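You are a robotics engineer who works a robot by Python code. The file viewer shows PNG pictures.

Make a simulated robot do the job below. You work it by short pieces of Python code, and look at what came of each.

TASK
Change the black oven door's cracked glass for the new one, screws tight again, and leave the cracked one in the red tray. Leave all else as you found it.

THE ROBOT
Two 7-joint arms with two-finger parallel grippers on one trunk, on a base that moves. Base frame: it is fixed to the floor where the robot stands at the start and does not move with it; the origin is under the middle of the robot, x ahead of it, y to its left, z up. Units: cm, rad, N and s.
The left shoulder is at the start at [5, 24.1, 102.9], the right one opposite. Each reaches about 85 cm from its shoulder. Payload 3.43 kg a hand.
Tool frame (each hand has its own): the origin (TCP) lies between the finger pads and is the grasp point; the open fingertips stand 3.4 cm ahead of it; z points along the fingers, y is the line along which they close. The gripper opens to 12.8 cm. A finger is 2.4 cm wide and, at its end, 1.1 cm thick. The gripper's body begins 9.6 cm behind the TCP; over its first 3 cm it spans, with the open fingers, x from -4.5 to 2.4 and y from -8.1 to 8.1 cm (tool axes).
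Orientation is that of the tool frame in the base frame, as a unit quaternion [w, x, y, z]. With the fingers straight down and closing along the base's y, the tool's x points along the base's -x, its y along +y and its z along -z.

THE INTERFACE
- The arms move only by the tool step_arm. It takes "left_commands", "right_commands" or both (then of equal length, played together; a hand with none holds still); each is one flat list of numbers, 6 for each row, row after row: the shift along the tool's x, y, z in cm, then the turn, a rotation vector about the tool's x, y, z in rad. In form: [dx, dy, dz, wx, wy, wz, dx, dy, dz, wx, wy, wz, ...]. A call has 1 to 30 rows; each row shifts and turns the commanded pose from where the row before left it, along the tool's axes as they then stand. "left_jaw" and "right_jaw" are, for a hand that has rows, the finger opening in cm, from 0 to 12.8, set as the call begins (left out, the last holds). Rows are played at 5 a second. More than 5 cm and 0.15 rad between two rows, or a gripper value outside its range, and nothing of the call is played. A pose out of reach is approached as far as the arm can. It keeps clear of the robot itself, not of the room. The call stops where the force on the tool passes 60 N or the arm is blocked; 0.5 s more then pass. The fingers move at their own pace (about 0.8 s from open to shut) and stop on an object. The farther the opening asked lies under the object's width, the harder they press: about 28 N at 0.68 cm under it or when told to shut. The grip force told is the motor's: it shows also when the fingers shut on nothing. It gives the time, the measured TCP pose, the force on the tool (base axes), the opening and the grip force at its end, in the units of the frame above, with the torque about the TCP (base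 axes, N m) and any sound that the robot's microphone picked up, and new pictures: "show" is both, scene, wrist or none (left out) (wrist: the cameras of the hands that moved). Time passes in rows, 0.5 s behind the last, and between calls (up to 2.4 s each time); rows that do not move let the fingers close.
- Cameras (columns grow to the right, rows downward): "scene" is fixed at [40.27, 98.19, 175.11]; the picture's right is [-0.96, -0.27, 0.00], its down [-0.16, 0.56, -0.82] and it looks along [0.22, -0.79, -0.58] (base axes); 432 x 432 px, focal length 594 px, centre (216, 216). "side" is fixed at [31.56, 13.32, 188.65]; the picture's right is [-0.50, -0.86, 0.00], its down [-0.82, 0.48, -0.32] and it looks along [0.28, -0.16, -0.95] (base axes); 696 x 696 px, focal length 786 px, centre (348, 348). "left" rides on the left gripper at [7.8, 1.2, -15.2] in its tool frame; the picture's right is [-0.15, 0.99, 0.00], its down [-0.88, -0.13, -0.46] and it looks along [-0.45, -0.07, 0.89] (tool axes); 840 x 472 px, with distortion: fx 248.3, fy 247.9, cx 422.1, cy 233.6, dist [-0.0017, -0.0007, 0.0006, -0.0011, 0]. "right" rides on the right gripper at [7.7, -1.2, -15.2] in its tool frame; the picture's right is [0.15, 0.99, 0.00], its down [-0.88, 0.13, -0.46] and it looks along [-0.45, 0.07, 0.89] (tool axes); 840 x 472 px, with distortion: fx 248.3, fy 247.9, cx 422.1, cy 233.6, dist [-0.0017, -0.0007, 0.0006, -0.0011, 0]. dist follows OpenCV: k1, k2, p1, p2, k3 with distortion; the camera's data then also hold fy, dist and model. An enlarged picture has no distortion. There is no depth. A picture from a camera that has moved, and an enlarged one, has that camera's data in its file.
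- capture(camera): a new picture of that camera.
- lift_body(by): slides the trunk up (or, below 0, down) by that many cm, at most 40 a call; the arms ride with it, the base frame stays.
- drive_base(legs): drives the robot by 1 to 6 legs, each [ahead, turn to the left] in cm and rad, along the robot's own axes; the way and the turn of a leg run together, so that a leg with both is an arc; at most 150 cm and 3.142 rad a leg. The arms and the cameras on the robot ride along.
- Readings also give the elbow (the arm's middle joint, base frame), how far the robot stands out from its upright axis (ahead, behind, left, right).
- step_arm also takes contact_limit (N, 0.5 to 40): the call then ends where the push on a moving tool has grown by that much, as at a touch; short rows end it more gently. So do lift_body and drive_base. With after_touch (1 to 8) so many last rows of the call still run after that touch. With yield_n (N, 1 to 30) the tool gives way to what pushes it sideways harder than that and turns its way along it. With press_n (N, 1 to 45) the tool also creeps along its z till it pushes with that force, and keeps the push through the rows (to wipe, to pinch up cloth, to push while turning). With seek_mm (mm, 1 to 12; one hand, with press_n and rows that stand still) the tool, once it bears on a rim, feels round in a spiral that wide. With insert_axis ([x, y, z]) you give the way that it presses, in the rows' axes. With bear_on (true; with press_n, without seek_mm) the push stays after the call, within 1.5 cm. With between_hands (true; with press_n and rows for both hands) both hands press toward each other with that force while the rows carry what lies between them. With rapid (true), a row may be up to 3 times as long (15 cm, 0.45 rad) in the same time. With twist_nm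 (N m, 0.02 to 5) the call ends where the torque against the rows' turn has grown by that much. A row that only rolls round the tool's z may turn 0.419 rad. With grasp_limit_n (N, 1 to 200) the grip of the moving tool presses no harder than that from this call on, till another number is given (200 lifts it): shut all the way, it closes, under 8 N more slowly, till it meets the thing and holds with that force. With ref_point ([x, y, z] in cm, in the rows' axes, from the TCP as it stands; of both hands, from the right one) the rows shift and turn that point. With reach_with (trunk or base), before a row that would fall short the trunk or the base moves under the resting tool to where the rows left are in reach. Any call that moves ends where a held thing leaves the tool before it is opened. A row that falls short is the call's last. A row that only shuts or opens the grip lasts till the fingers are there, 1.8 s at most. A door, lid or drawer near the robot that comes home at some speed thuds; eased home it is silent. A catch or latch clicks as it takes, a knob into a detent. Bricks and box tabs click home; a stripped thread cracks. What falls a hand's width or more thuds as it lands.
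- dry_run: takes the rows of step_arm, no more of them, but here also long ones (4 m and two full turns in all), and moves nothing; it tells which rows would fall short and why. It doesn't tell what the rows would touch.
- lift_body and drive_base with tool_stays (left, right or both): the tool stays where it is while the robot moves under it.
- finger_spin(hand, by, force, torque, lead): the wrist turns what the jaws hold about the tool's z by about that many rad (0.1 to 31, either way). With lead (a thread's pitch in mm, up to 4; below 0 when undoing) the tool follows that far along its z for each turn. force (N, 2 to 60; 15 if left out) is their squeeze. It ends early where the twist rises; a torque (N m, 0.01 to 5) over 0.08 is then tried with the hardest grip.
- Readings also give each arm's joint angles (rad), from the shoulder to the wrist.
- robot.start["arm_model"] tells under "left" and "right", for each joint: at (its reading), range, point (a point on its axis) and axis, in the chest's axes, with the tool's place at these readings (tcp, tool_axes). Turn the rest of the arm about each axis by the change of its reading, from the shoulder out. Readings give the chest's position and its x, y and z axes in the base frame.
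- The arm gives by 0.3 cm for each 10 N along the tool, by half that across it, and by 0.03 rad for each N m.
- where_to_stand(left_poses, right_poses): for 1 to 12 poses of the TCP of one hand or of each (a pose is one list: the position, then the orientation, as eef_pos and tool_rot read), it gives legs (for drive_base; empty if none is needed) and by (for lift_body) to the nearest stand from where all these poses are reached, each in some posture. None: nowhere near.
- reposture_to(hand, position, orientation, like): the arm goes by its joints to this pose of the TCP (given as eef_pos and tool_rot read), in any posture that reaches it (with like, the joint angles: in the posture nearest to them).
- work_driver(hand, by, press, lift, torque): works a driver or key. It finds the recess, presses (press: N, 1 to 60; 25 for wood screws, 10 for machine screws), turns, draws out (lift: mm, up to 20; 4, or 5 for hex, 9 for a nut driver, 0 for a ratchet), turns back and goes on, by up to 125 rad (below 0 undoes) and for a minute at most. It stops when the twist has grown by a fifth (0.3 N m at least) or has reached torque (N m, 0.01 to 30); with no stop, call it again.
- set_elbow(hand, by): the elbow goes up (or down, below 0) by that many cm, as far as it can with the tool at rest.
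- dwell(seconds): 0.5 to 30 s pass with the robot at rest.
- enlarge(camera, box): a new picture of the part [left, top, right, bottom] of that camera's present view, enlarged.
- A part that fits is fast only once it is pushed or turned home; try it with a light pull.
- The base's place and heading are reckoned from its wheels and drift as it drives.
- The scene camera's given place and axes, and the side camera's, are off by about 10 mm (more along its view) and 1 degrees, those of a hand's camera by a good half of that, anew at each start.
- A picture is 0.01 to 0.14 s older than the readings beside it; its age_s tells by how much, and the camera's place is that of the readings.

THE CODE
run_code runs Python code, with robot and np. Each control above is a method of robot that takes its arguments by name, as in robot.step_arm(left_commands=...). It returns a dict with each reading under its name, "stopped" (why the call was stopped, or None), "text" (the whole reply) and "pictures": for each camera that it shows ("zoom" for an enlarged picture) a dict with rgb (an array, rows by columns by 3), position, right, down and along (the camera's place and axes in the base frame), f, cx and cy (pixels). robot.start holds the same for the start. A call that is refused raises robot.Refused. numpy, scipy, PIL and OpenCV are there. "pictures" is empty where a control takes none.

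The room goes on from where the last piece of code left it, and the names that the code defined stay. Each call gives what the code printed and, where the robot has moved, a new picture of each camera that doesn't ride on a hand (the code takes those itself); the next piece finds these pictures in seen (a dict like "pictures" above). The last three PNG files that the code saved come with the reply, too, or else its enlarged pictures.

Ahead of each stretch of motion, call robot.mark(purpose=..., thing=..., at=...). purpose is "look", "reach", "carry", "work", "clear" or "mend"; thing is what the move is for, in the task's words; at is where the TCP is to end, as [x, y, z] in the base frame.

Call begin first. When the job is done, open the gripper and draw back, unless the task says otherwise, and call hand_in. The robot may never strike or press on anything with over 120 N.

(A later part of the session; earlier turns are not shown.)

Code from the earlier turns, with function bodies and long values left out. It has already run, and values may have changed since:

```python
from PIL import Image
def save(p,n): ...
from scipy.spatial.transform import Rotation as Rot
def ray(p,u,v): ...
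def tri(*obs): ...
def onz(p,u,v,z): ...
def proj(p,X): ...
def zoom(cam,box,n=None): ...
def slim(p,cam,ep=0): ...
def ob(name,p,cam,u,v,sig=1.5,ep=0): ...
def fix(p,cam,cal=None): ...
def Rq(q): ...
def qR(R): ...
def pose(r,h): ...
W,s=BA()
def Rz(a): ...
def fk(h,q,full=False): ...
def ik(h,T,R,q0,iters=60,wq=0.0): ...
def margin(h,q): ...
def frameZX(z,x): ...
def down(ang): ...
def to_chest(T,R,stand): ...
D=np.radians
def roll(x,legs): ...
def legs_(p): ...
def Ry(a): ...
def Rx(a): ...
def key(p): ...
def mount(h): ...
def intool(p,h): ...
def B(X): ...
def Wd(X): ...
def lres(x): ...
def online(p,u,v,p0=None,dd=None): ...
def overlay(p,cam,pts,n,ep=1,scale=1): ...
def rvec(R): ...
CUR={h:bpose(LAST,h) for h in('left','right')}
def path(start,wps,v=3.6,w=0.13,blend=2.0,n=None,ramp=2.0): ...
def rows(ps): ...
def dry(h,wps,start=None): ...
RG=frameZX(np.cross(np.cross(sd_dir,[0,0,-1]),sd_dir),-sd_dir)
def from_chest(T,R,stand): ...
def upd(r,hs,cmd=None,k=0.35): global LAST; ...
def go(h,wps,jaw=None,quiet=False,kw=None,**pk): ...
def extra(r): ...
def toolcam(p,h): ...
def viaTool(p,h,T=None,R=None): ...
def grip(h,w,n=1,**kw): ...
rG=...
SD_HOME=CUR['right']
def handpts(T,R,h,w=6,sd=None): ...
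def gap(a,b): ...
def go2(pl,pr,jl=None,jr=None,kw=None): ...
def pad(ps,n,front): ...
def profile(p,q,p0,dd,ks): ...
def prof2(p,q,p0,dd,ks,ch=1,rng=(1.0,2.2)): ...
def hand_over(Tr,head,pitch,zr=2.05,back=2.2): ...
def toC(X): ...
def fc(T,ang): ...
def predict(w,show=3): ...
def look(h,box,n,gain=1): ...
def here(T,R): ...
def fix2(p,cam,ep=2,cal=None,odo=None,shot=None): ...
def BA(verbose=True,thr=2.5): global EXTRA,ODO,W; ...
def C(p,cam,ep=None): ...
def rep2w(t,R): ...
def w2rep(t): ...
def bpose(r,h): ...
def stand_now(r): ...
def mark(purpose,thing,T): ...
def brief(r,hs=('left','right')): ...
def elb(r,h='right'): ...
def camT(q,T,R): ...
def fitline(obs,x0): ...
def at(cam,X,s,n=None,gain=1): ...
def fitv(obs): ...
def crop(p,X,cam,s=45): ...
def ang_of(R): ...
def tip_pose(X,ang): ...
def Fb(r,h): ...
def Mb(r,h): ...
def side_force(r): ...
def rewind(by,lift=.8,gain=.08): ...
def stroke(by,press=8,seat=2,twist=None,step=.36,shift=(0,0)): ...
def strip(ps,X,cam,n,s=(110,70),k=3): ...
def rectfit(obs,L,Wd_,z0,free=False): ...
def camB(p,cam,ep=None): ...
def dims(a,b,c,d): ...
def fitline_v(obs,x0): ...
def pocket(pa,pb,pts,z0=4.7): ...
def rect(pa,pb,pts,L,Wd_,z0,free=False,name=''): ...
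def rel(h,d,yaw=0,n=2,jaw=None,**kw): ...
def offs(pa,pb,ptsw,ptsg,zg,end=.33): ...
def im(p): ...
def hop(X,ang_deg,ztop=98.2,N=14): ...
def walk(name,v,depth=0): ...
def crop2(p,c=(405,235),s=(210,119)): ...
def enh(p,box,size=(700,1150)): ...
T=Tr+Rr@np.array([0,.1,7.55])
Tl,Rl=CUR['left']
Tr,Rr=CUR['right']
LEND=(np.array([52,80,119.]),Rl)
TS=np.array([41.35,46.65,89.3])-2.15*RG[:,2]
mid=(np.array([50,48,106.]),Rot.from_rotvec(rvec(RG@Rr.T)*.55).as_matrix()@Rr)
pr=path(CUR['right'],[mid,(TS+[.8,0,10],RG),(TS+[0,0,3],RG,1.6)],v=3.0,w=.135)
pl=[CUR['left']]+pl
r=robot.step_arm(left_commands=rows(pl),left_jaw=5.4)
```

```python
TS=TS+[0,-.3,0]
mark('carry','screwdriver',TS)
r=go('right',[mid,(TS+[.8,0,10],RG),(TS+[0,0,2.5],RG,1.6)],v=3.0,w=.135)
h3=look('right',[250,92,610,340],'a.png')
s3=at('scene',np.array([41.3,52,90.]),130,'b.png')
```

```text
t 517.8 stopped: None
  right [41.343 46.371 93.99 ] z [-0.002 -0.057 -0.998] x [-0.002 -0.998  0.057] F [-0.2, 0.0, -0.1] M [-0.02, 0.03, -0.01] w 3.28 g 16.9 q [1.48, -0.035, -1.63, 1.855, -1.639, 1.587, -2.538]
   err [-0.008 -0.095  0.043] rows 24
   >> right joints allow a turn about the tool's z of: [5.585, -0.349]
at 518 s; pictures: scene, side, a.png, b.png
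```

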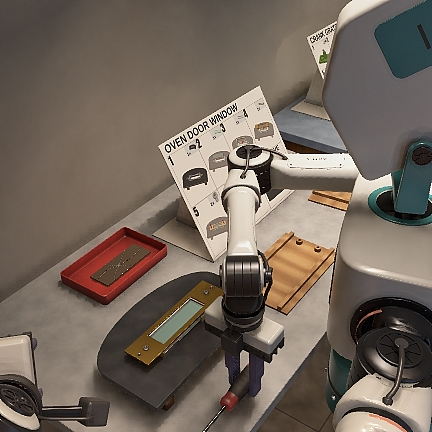

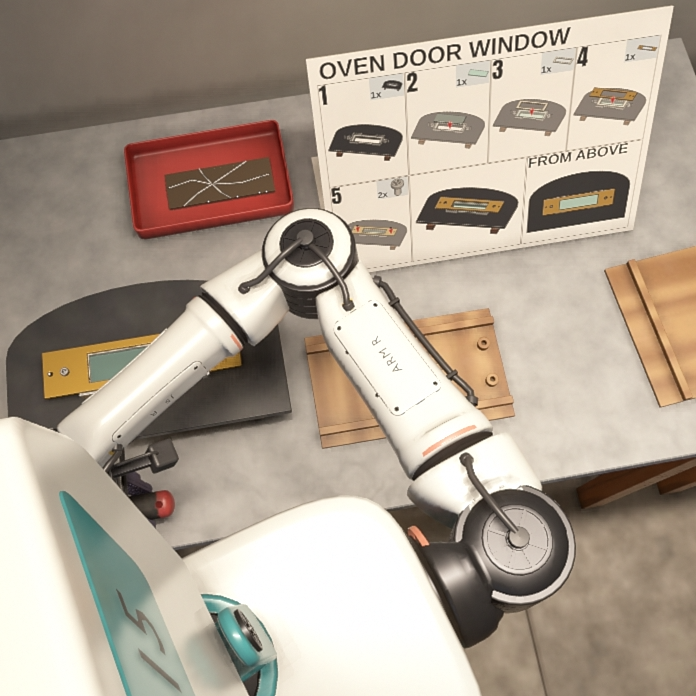

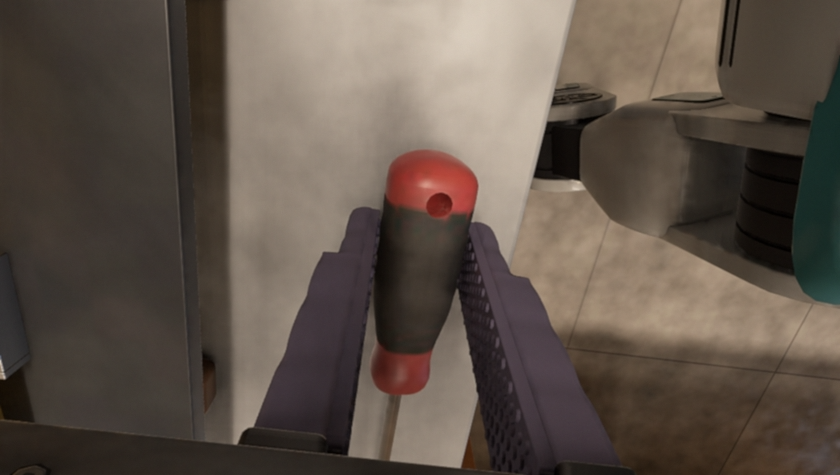

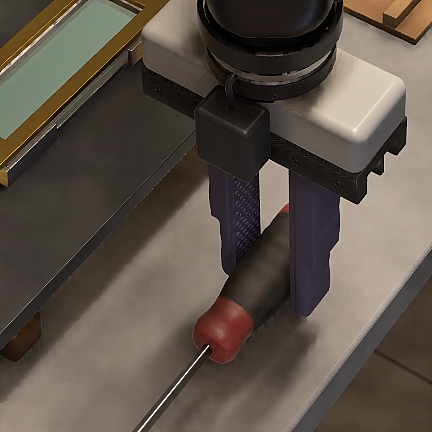

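```python
q=viaTool(h3,'right');print('edge now',onz(q,574,5,87.95),onz(q,515,245,87.95),onz(q,464,458,87.95),'door edge',onz(q,168,20,93.7),onz(q,190,400,93.7))
q0=viaTool(rG,'right',*SD_HOME);print('edge then',onz(q0,598,10,87.95),onz(q0,520,370,87.95),'door edge',onz(q0,122,20,93.7),onz(q0,160,400,93.7),'hole',onz(q0,464,85,90.9))
print('hole now',onz(q,439,205,93.3),'shaft',onz(q,384,458,91.3),'shaft then',onz(q0,386,470,88.8))
```

```text
edge now [36.664 36.828 87.95 ] [36.625 46.767 87.95 ] [36.493 60.237 87.95 ] door edge [49.558 39.474 93.7  ] [49.607 52.954 93.7  ]
edge then [36.597 40.862 87.95 ] [35.794 55.349 87.95 ] door edge [49.542 43.527 93.7  ] [49.487 54.568 93.7  ] hole [40.991 43.788 90.9  ]
hole now [41.091 43.839 93.3  ] shaft [41.414 57.428 91.3  ] shaft then [41.3   61.477 88.8  ]
at 518 s; pictures: none, as the robot has not moved
```

```python
T,R=CUR['right'];mark('carry','screwdriver',T-[0,0,2.6])
ps=[(T-[0,0,d],R) for d in (0,.5,1.0,1.5,1.8,2.05,2.25,2.4,2.55,2.7,2.85,3.0)]
r=robot.step_arm(right_commands=rows(ps),contact_limit=2.5);upd(r,['right']);brief(r,['right']);extra(r)
h3=look('right',[250,92,610,340],'a.png')
s3=at('scene',np.array([41.3,52,89.]),130,'b.png')
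```

```text
t 519.9 stopped: stopped in row 8 (right hand): the force on the tool changed by as much as was asked; the commanded pose now lies on the row's line, as far along as the tool got
  right [41.282 46.444 91.74 ] z [-0.002 -0.057 -0.998] x [-0.002 -0.998  0.057] F [-0.3, -0.3, -0.4] M [-0.04, 0.0, 0.01] w 3.28 g 17.1 q [1.447, -0.035, -1.677, 1.843, -1.684, 1.55, -2.543]
   >> right joints allow a turn about the tool's z of: [5.585, -0.349]
   >> stopped in row 8 (right hand): the force on the tool changed by as much as was asked; the commanded pose now lies on the row's line, as far along as the tool got
at 520 s; pictures: scene, side, a.png, b.png
```

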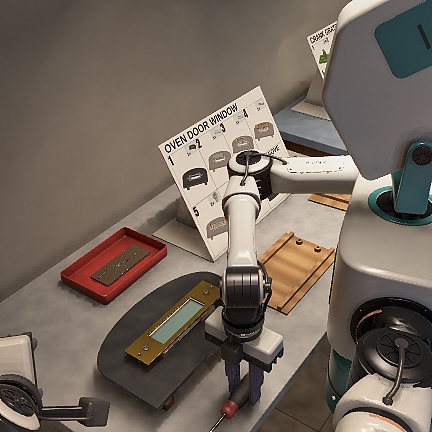

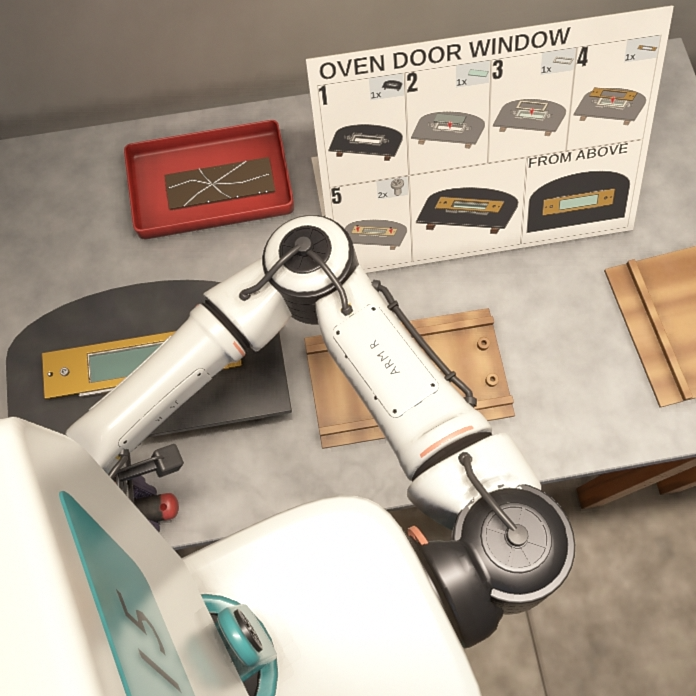

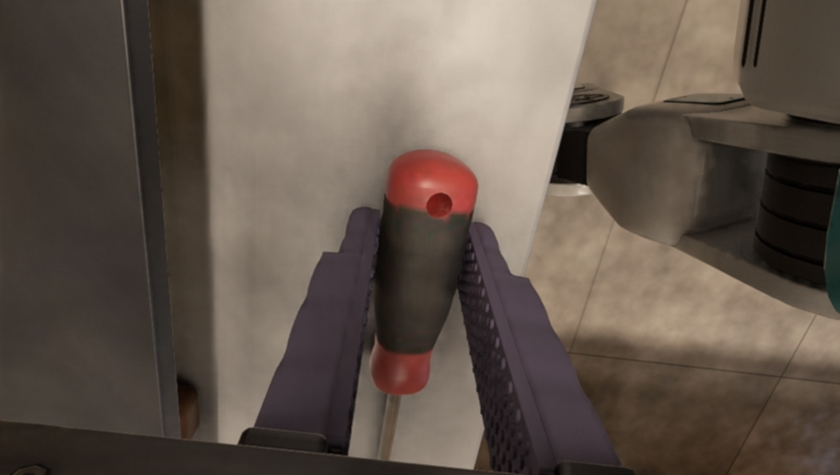

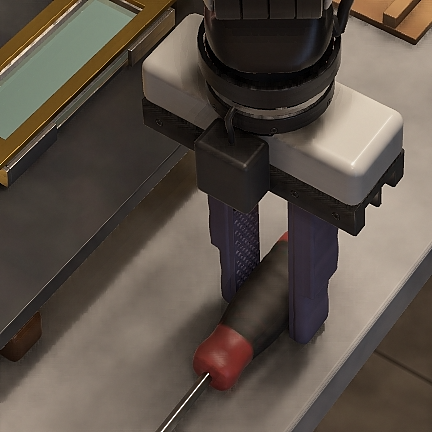

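```python
REST=(np.array([50,12,112.]),down(D(200)))
mark('clear','screwdriver',REST[0])
r=grip('right',5.6,n=3)
h3=look('right',[250,92,610,340],'a.png')
s3=at('scene',np.array([41.3,52,89.]),130,'b.png')
```

```text
t 520.9 stopped: None
  right [41.273 46.44  91.74 ] z [-0.002 -0.057 -0.998] x [-0.002 -0.998  0.057] F [0.4, 0.0, -0.6] M [-0.01, 0.03, -0.03] w 5.62 g 0.1 q [1.447, -0.035, -1.677, 1.843, -1.684, 1.55, -2.543]
   >> right joints allow a turn about the tool's z of: [5.585, -0.349]
at 521 s; pictures: scene, side, a.png, b.png
```

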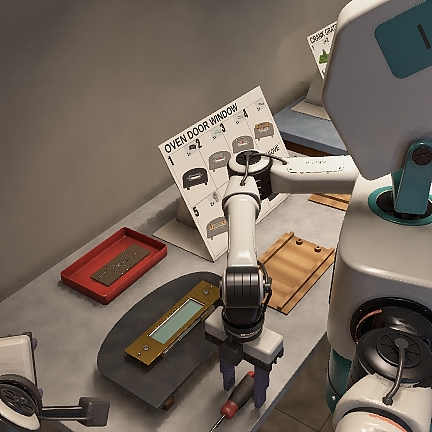

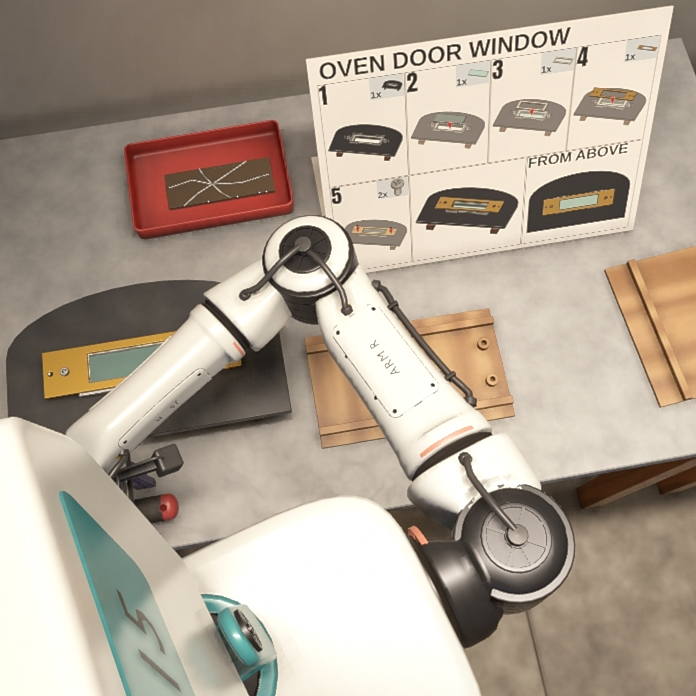

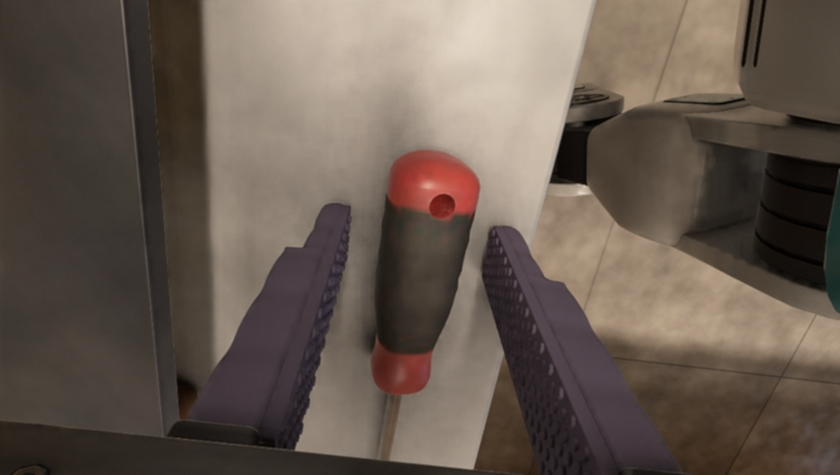

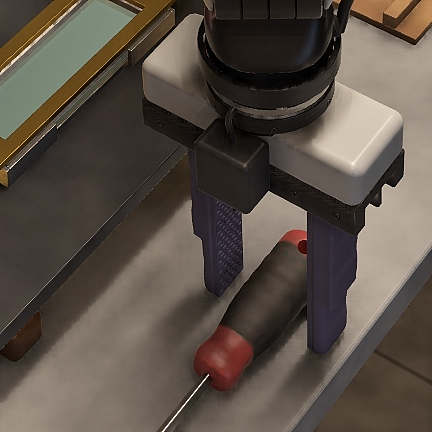

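```python
T,R=CUR['right'];REST=(np.array([53,14,113.]),down(D(235)))
wps=[(T-8*R[:,2],R,1.5),(np.array([48,34,110.]),down(D(258))),REST]
ps=path(CUR['right'],wps,v=3.6);t=robot.dry_run(right_commands=rows(ps))['text'];print(t)
assert 'every row' in t
mark('clear','screwdriver',REST[0])
r=go('right',wps,v=3.6,jaw=7.0)
f1=at('side',np.array([58.6,43.8,95.6]),240,'a.png')
f2=at('scene',np.array([58.6,43.8,95.6]),130,'b.png')
f3=at('right',np.array([58.6,43.8,95.6]),300,'c.png')
```

```text
every row is in reach
t 524.7 stopped: None
  right [ 52.908  13.864 112.95 ] z [ 0.002  0.004 -1.   ] x [-0.577 -0.817 -0.004] F [-1.0, -0.9, 0.7] M [-0.02, 0.01, -0.04] w 7.01 g 0.0 q [1.733, 1.204, -1.15, 2.278, -1.133, 1.951, -2.644]
   err [-0.092 -0.136 -0.05 ] rows 17
   >> right joints allow a turn about the tool's z of: [5.76, -0.349]
at 525 s; pictures: scene, side, a.png, b.png, c.png
```

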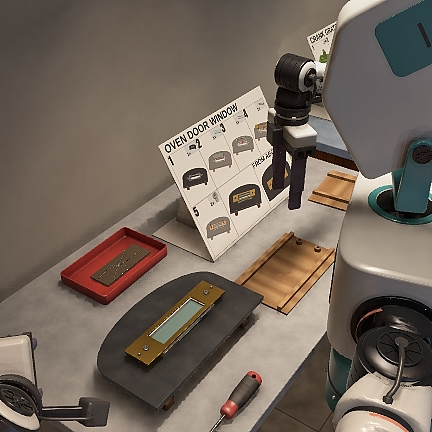

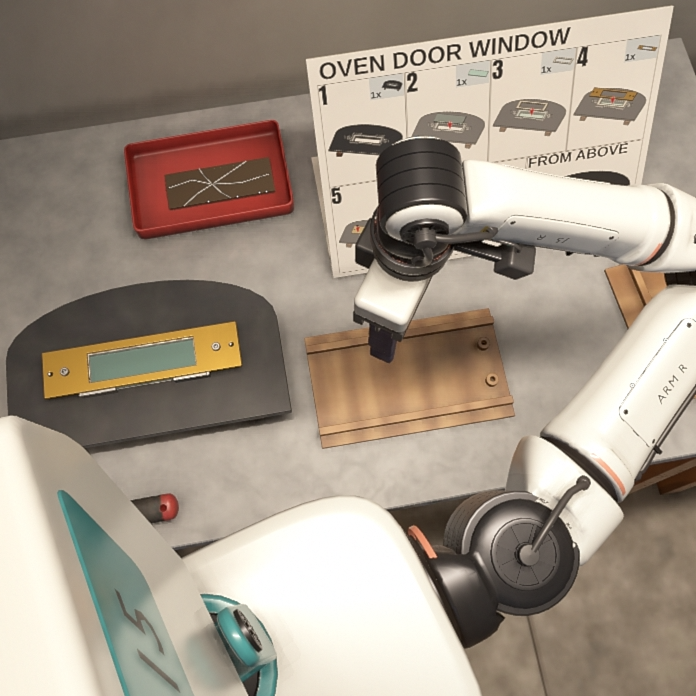

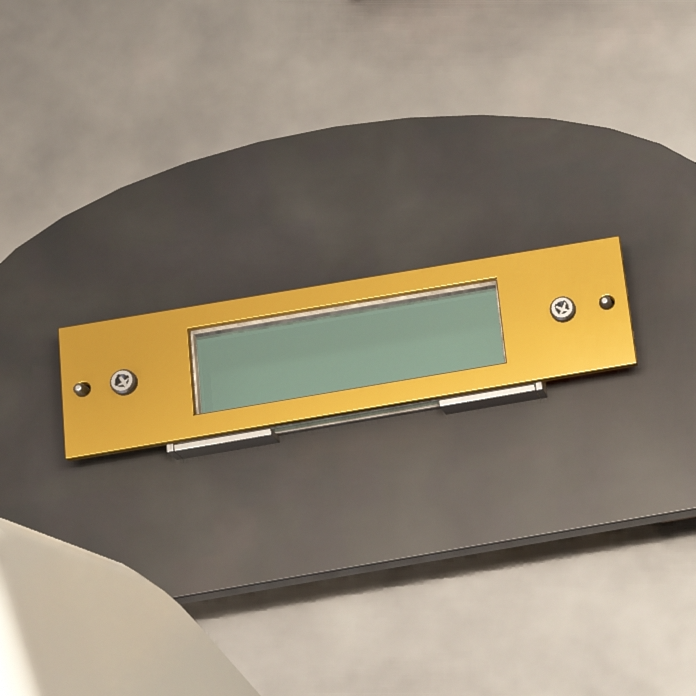

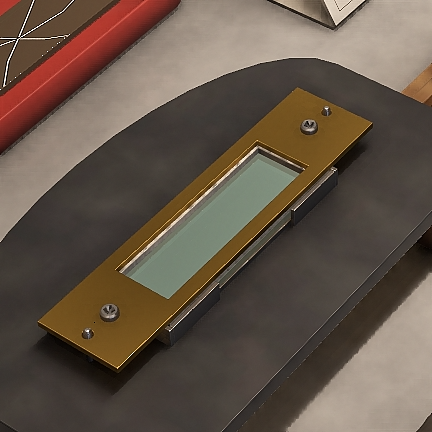

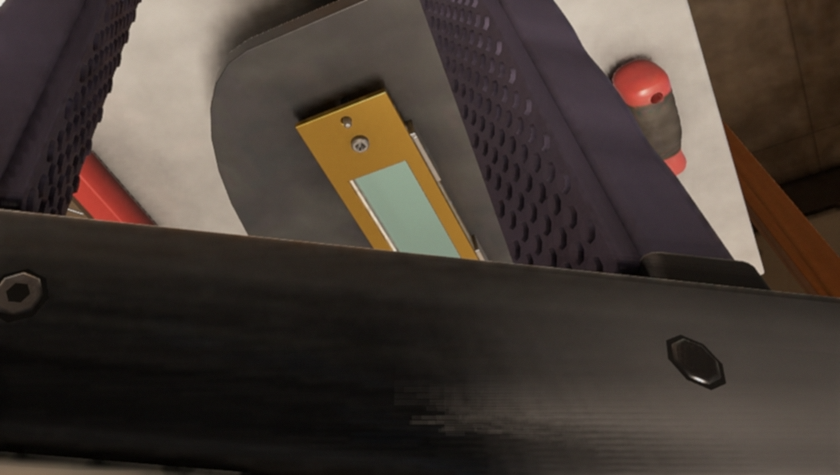

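```python
S0=robot.start['pictures']
a=[Image.fromarray(im(S0['scene'])).resize((696,696),Image.BICUBIC),Image.fromarray(im(seen['scene'])).resize((696,696),Image.BICUBIC),Image.fromarray(im(S0['side'])),Image.fromarray(im(seen['side']))]
A=Image.new('RGB',(1392,1392))
for i,x in enumerate(a): A.paste(x,((i%2)*696,(i//2)*696))
A.save('cmp.png')
t=zoom('side',[115,85,305,275],'a.png')
```

```text
at 525 s; pictures: cmp.png, a.png
```

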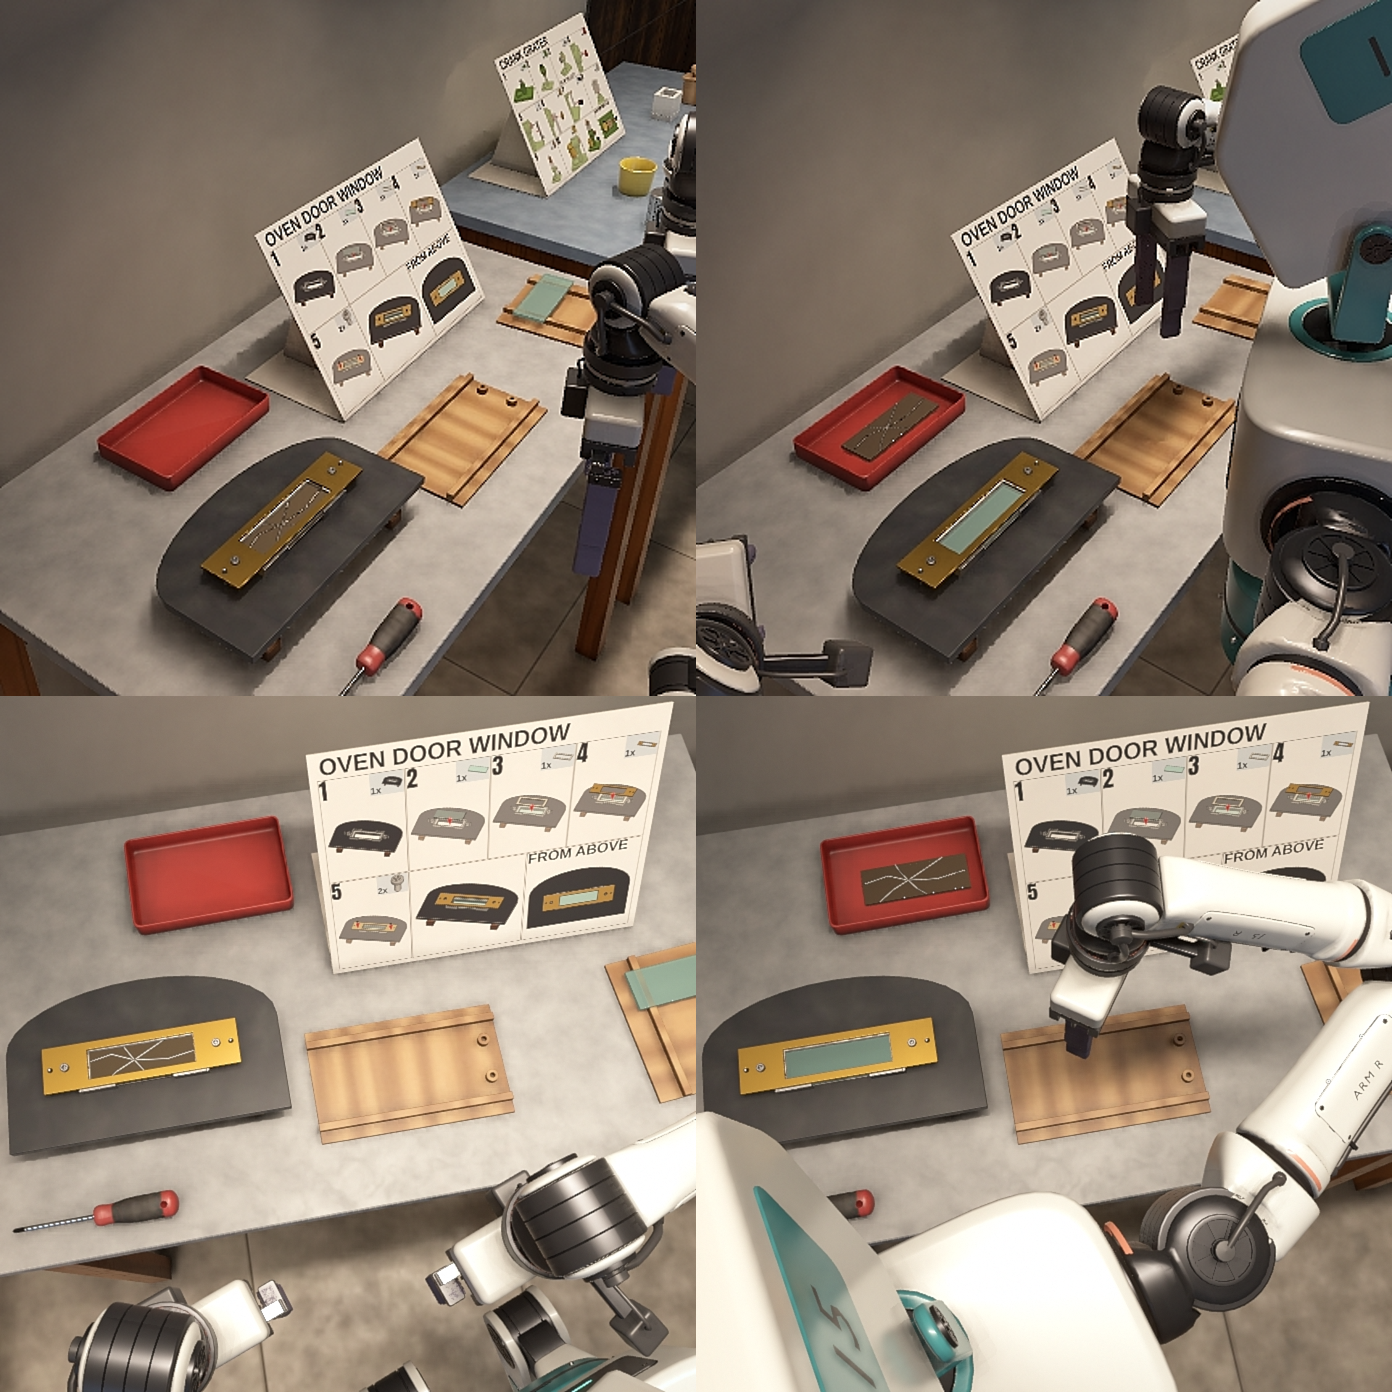

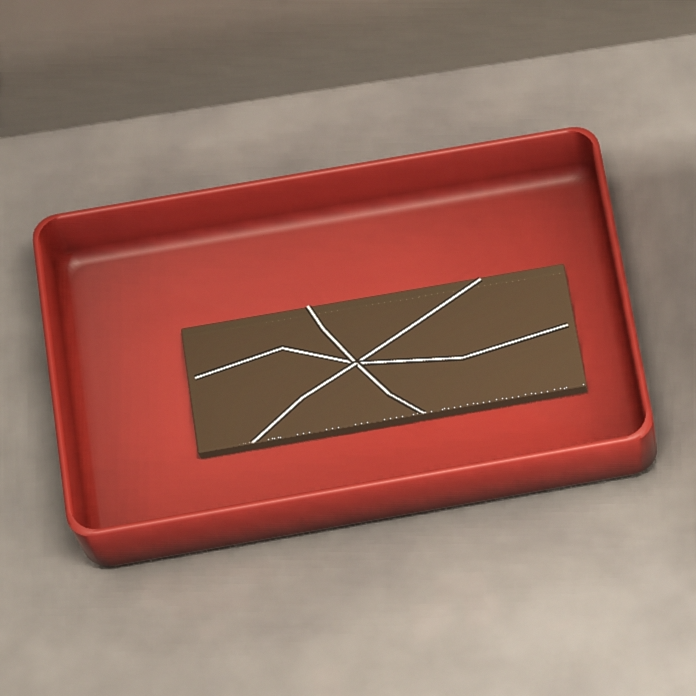

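Request:
hand_in()

```text
Handed in.
```

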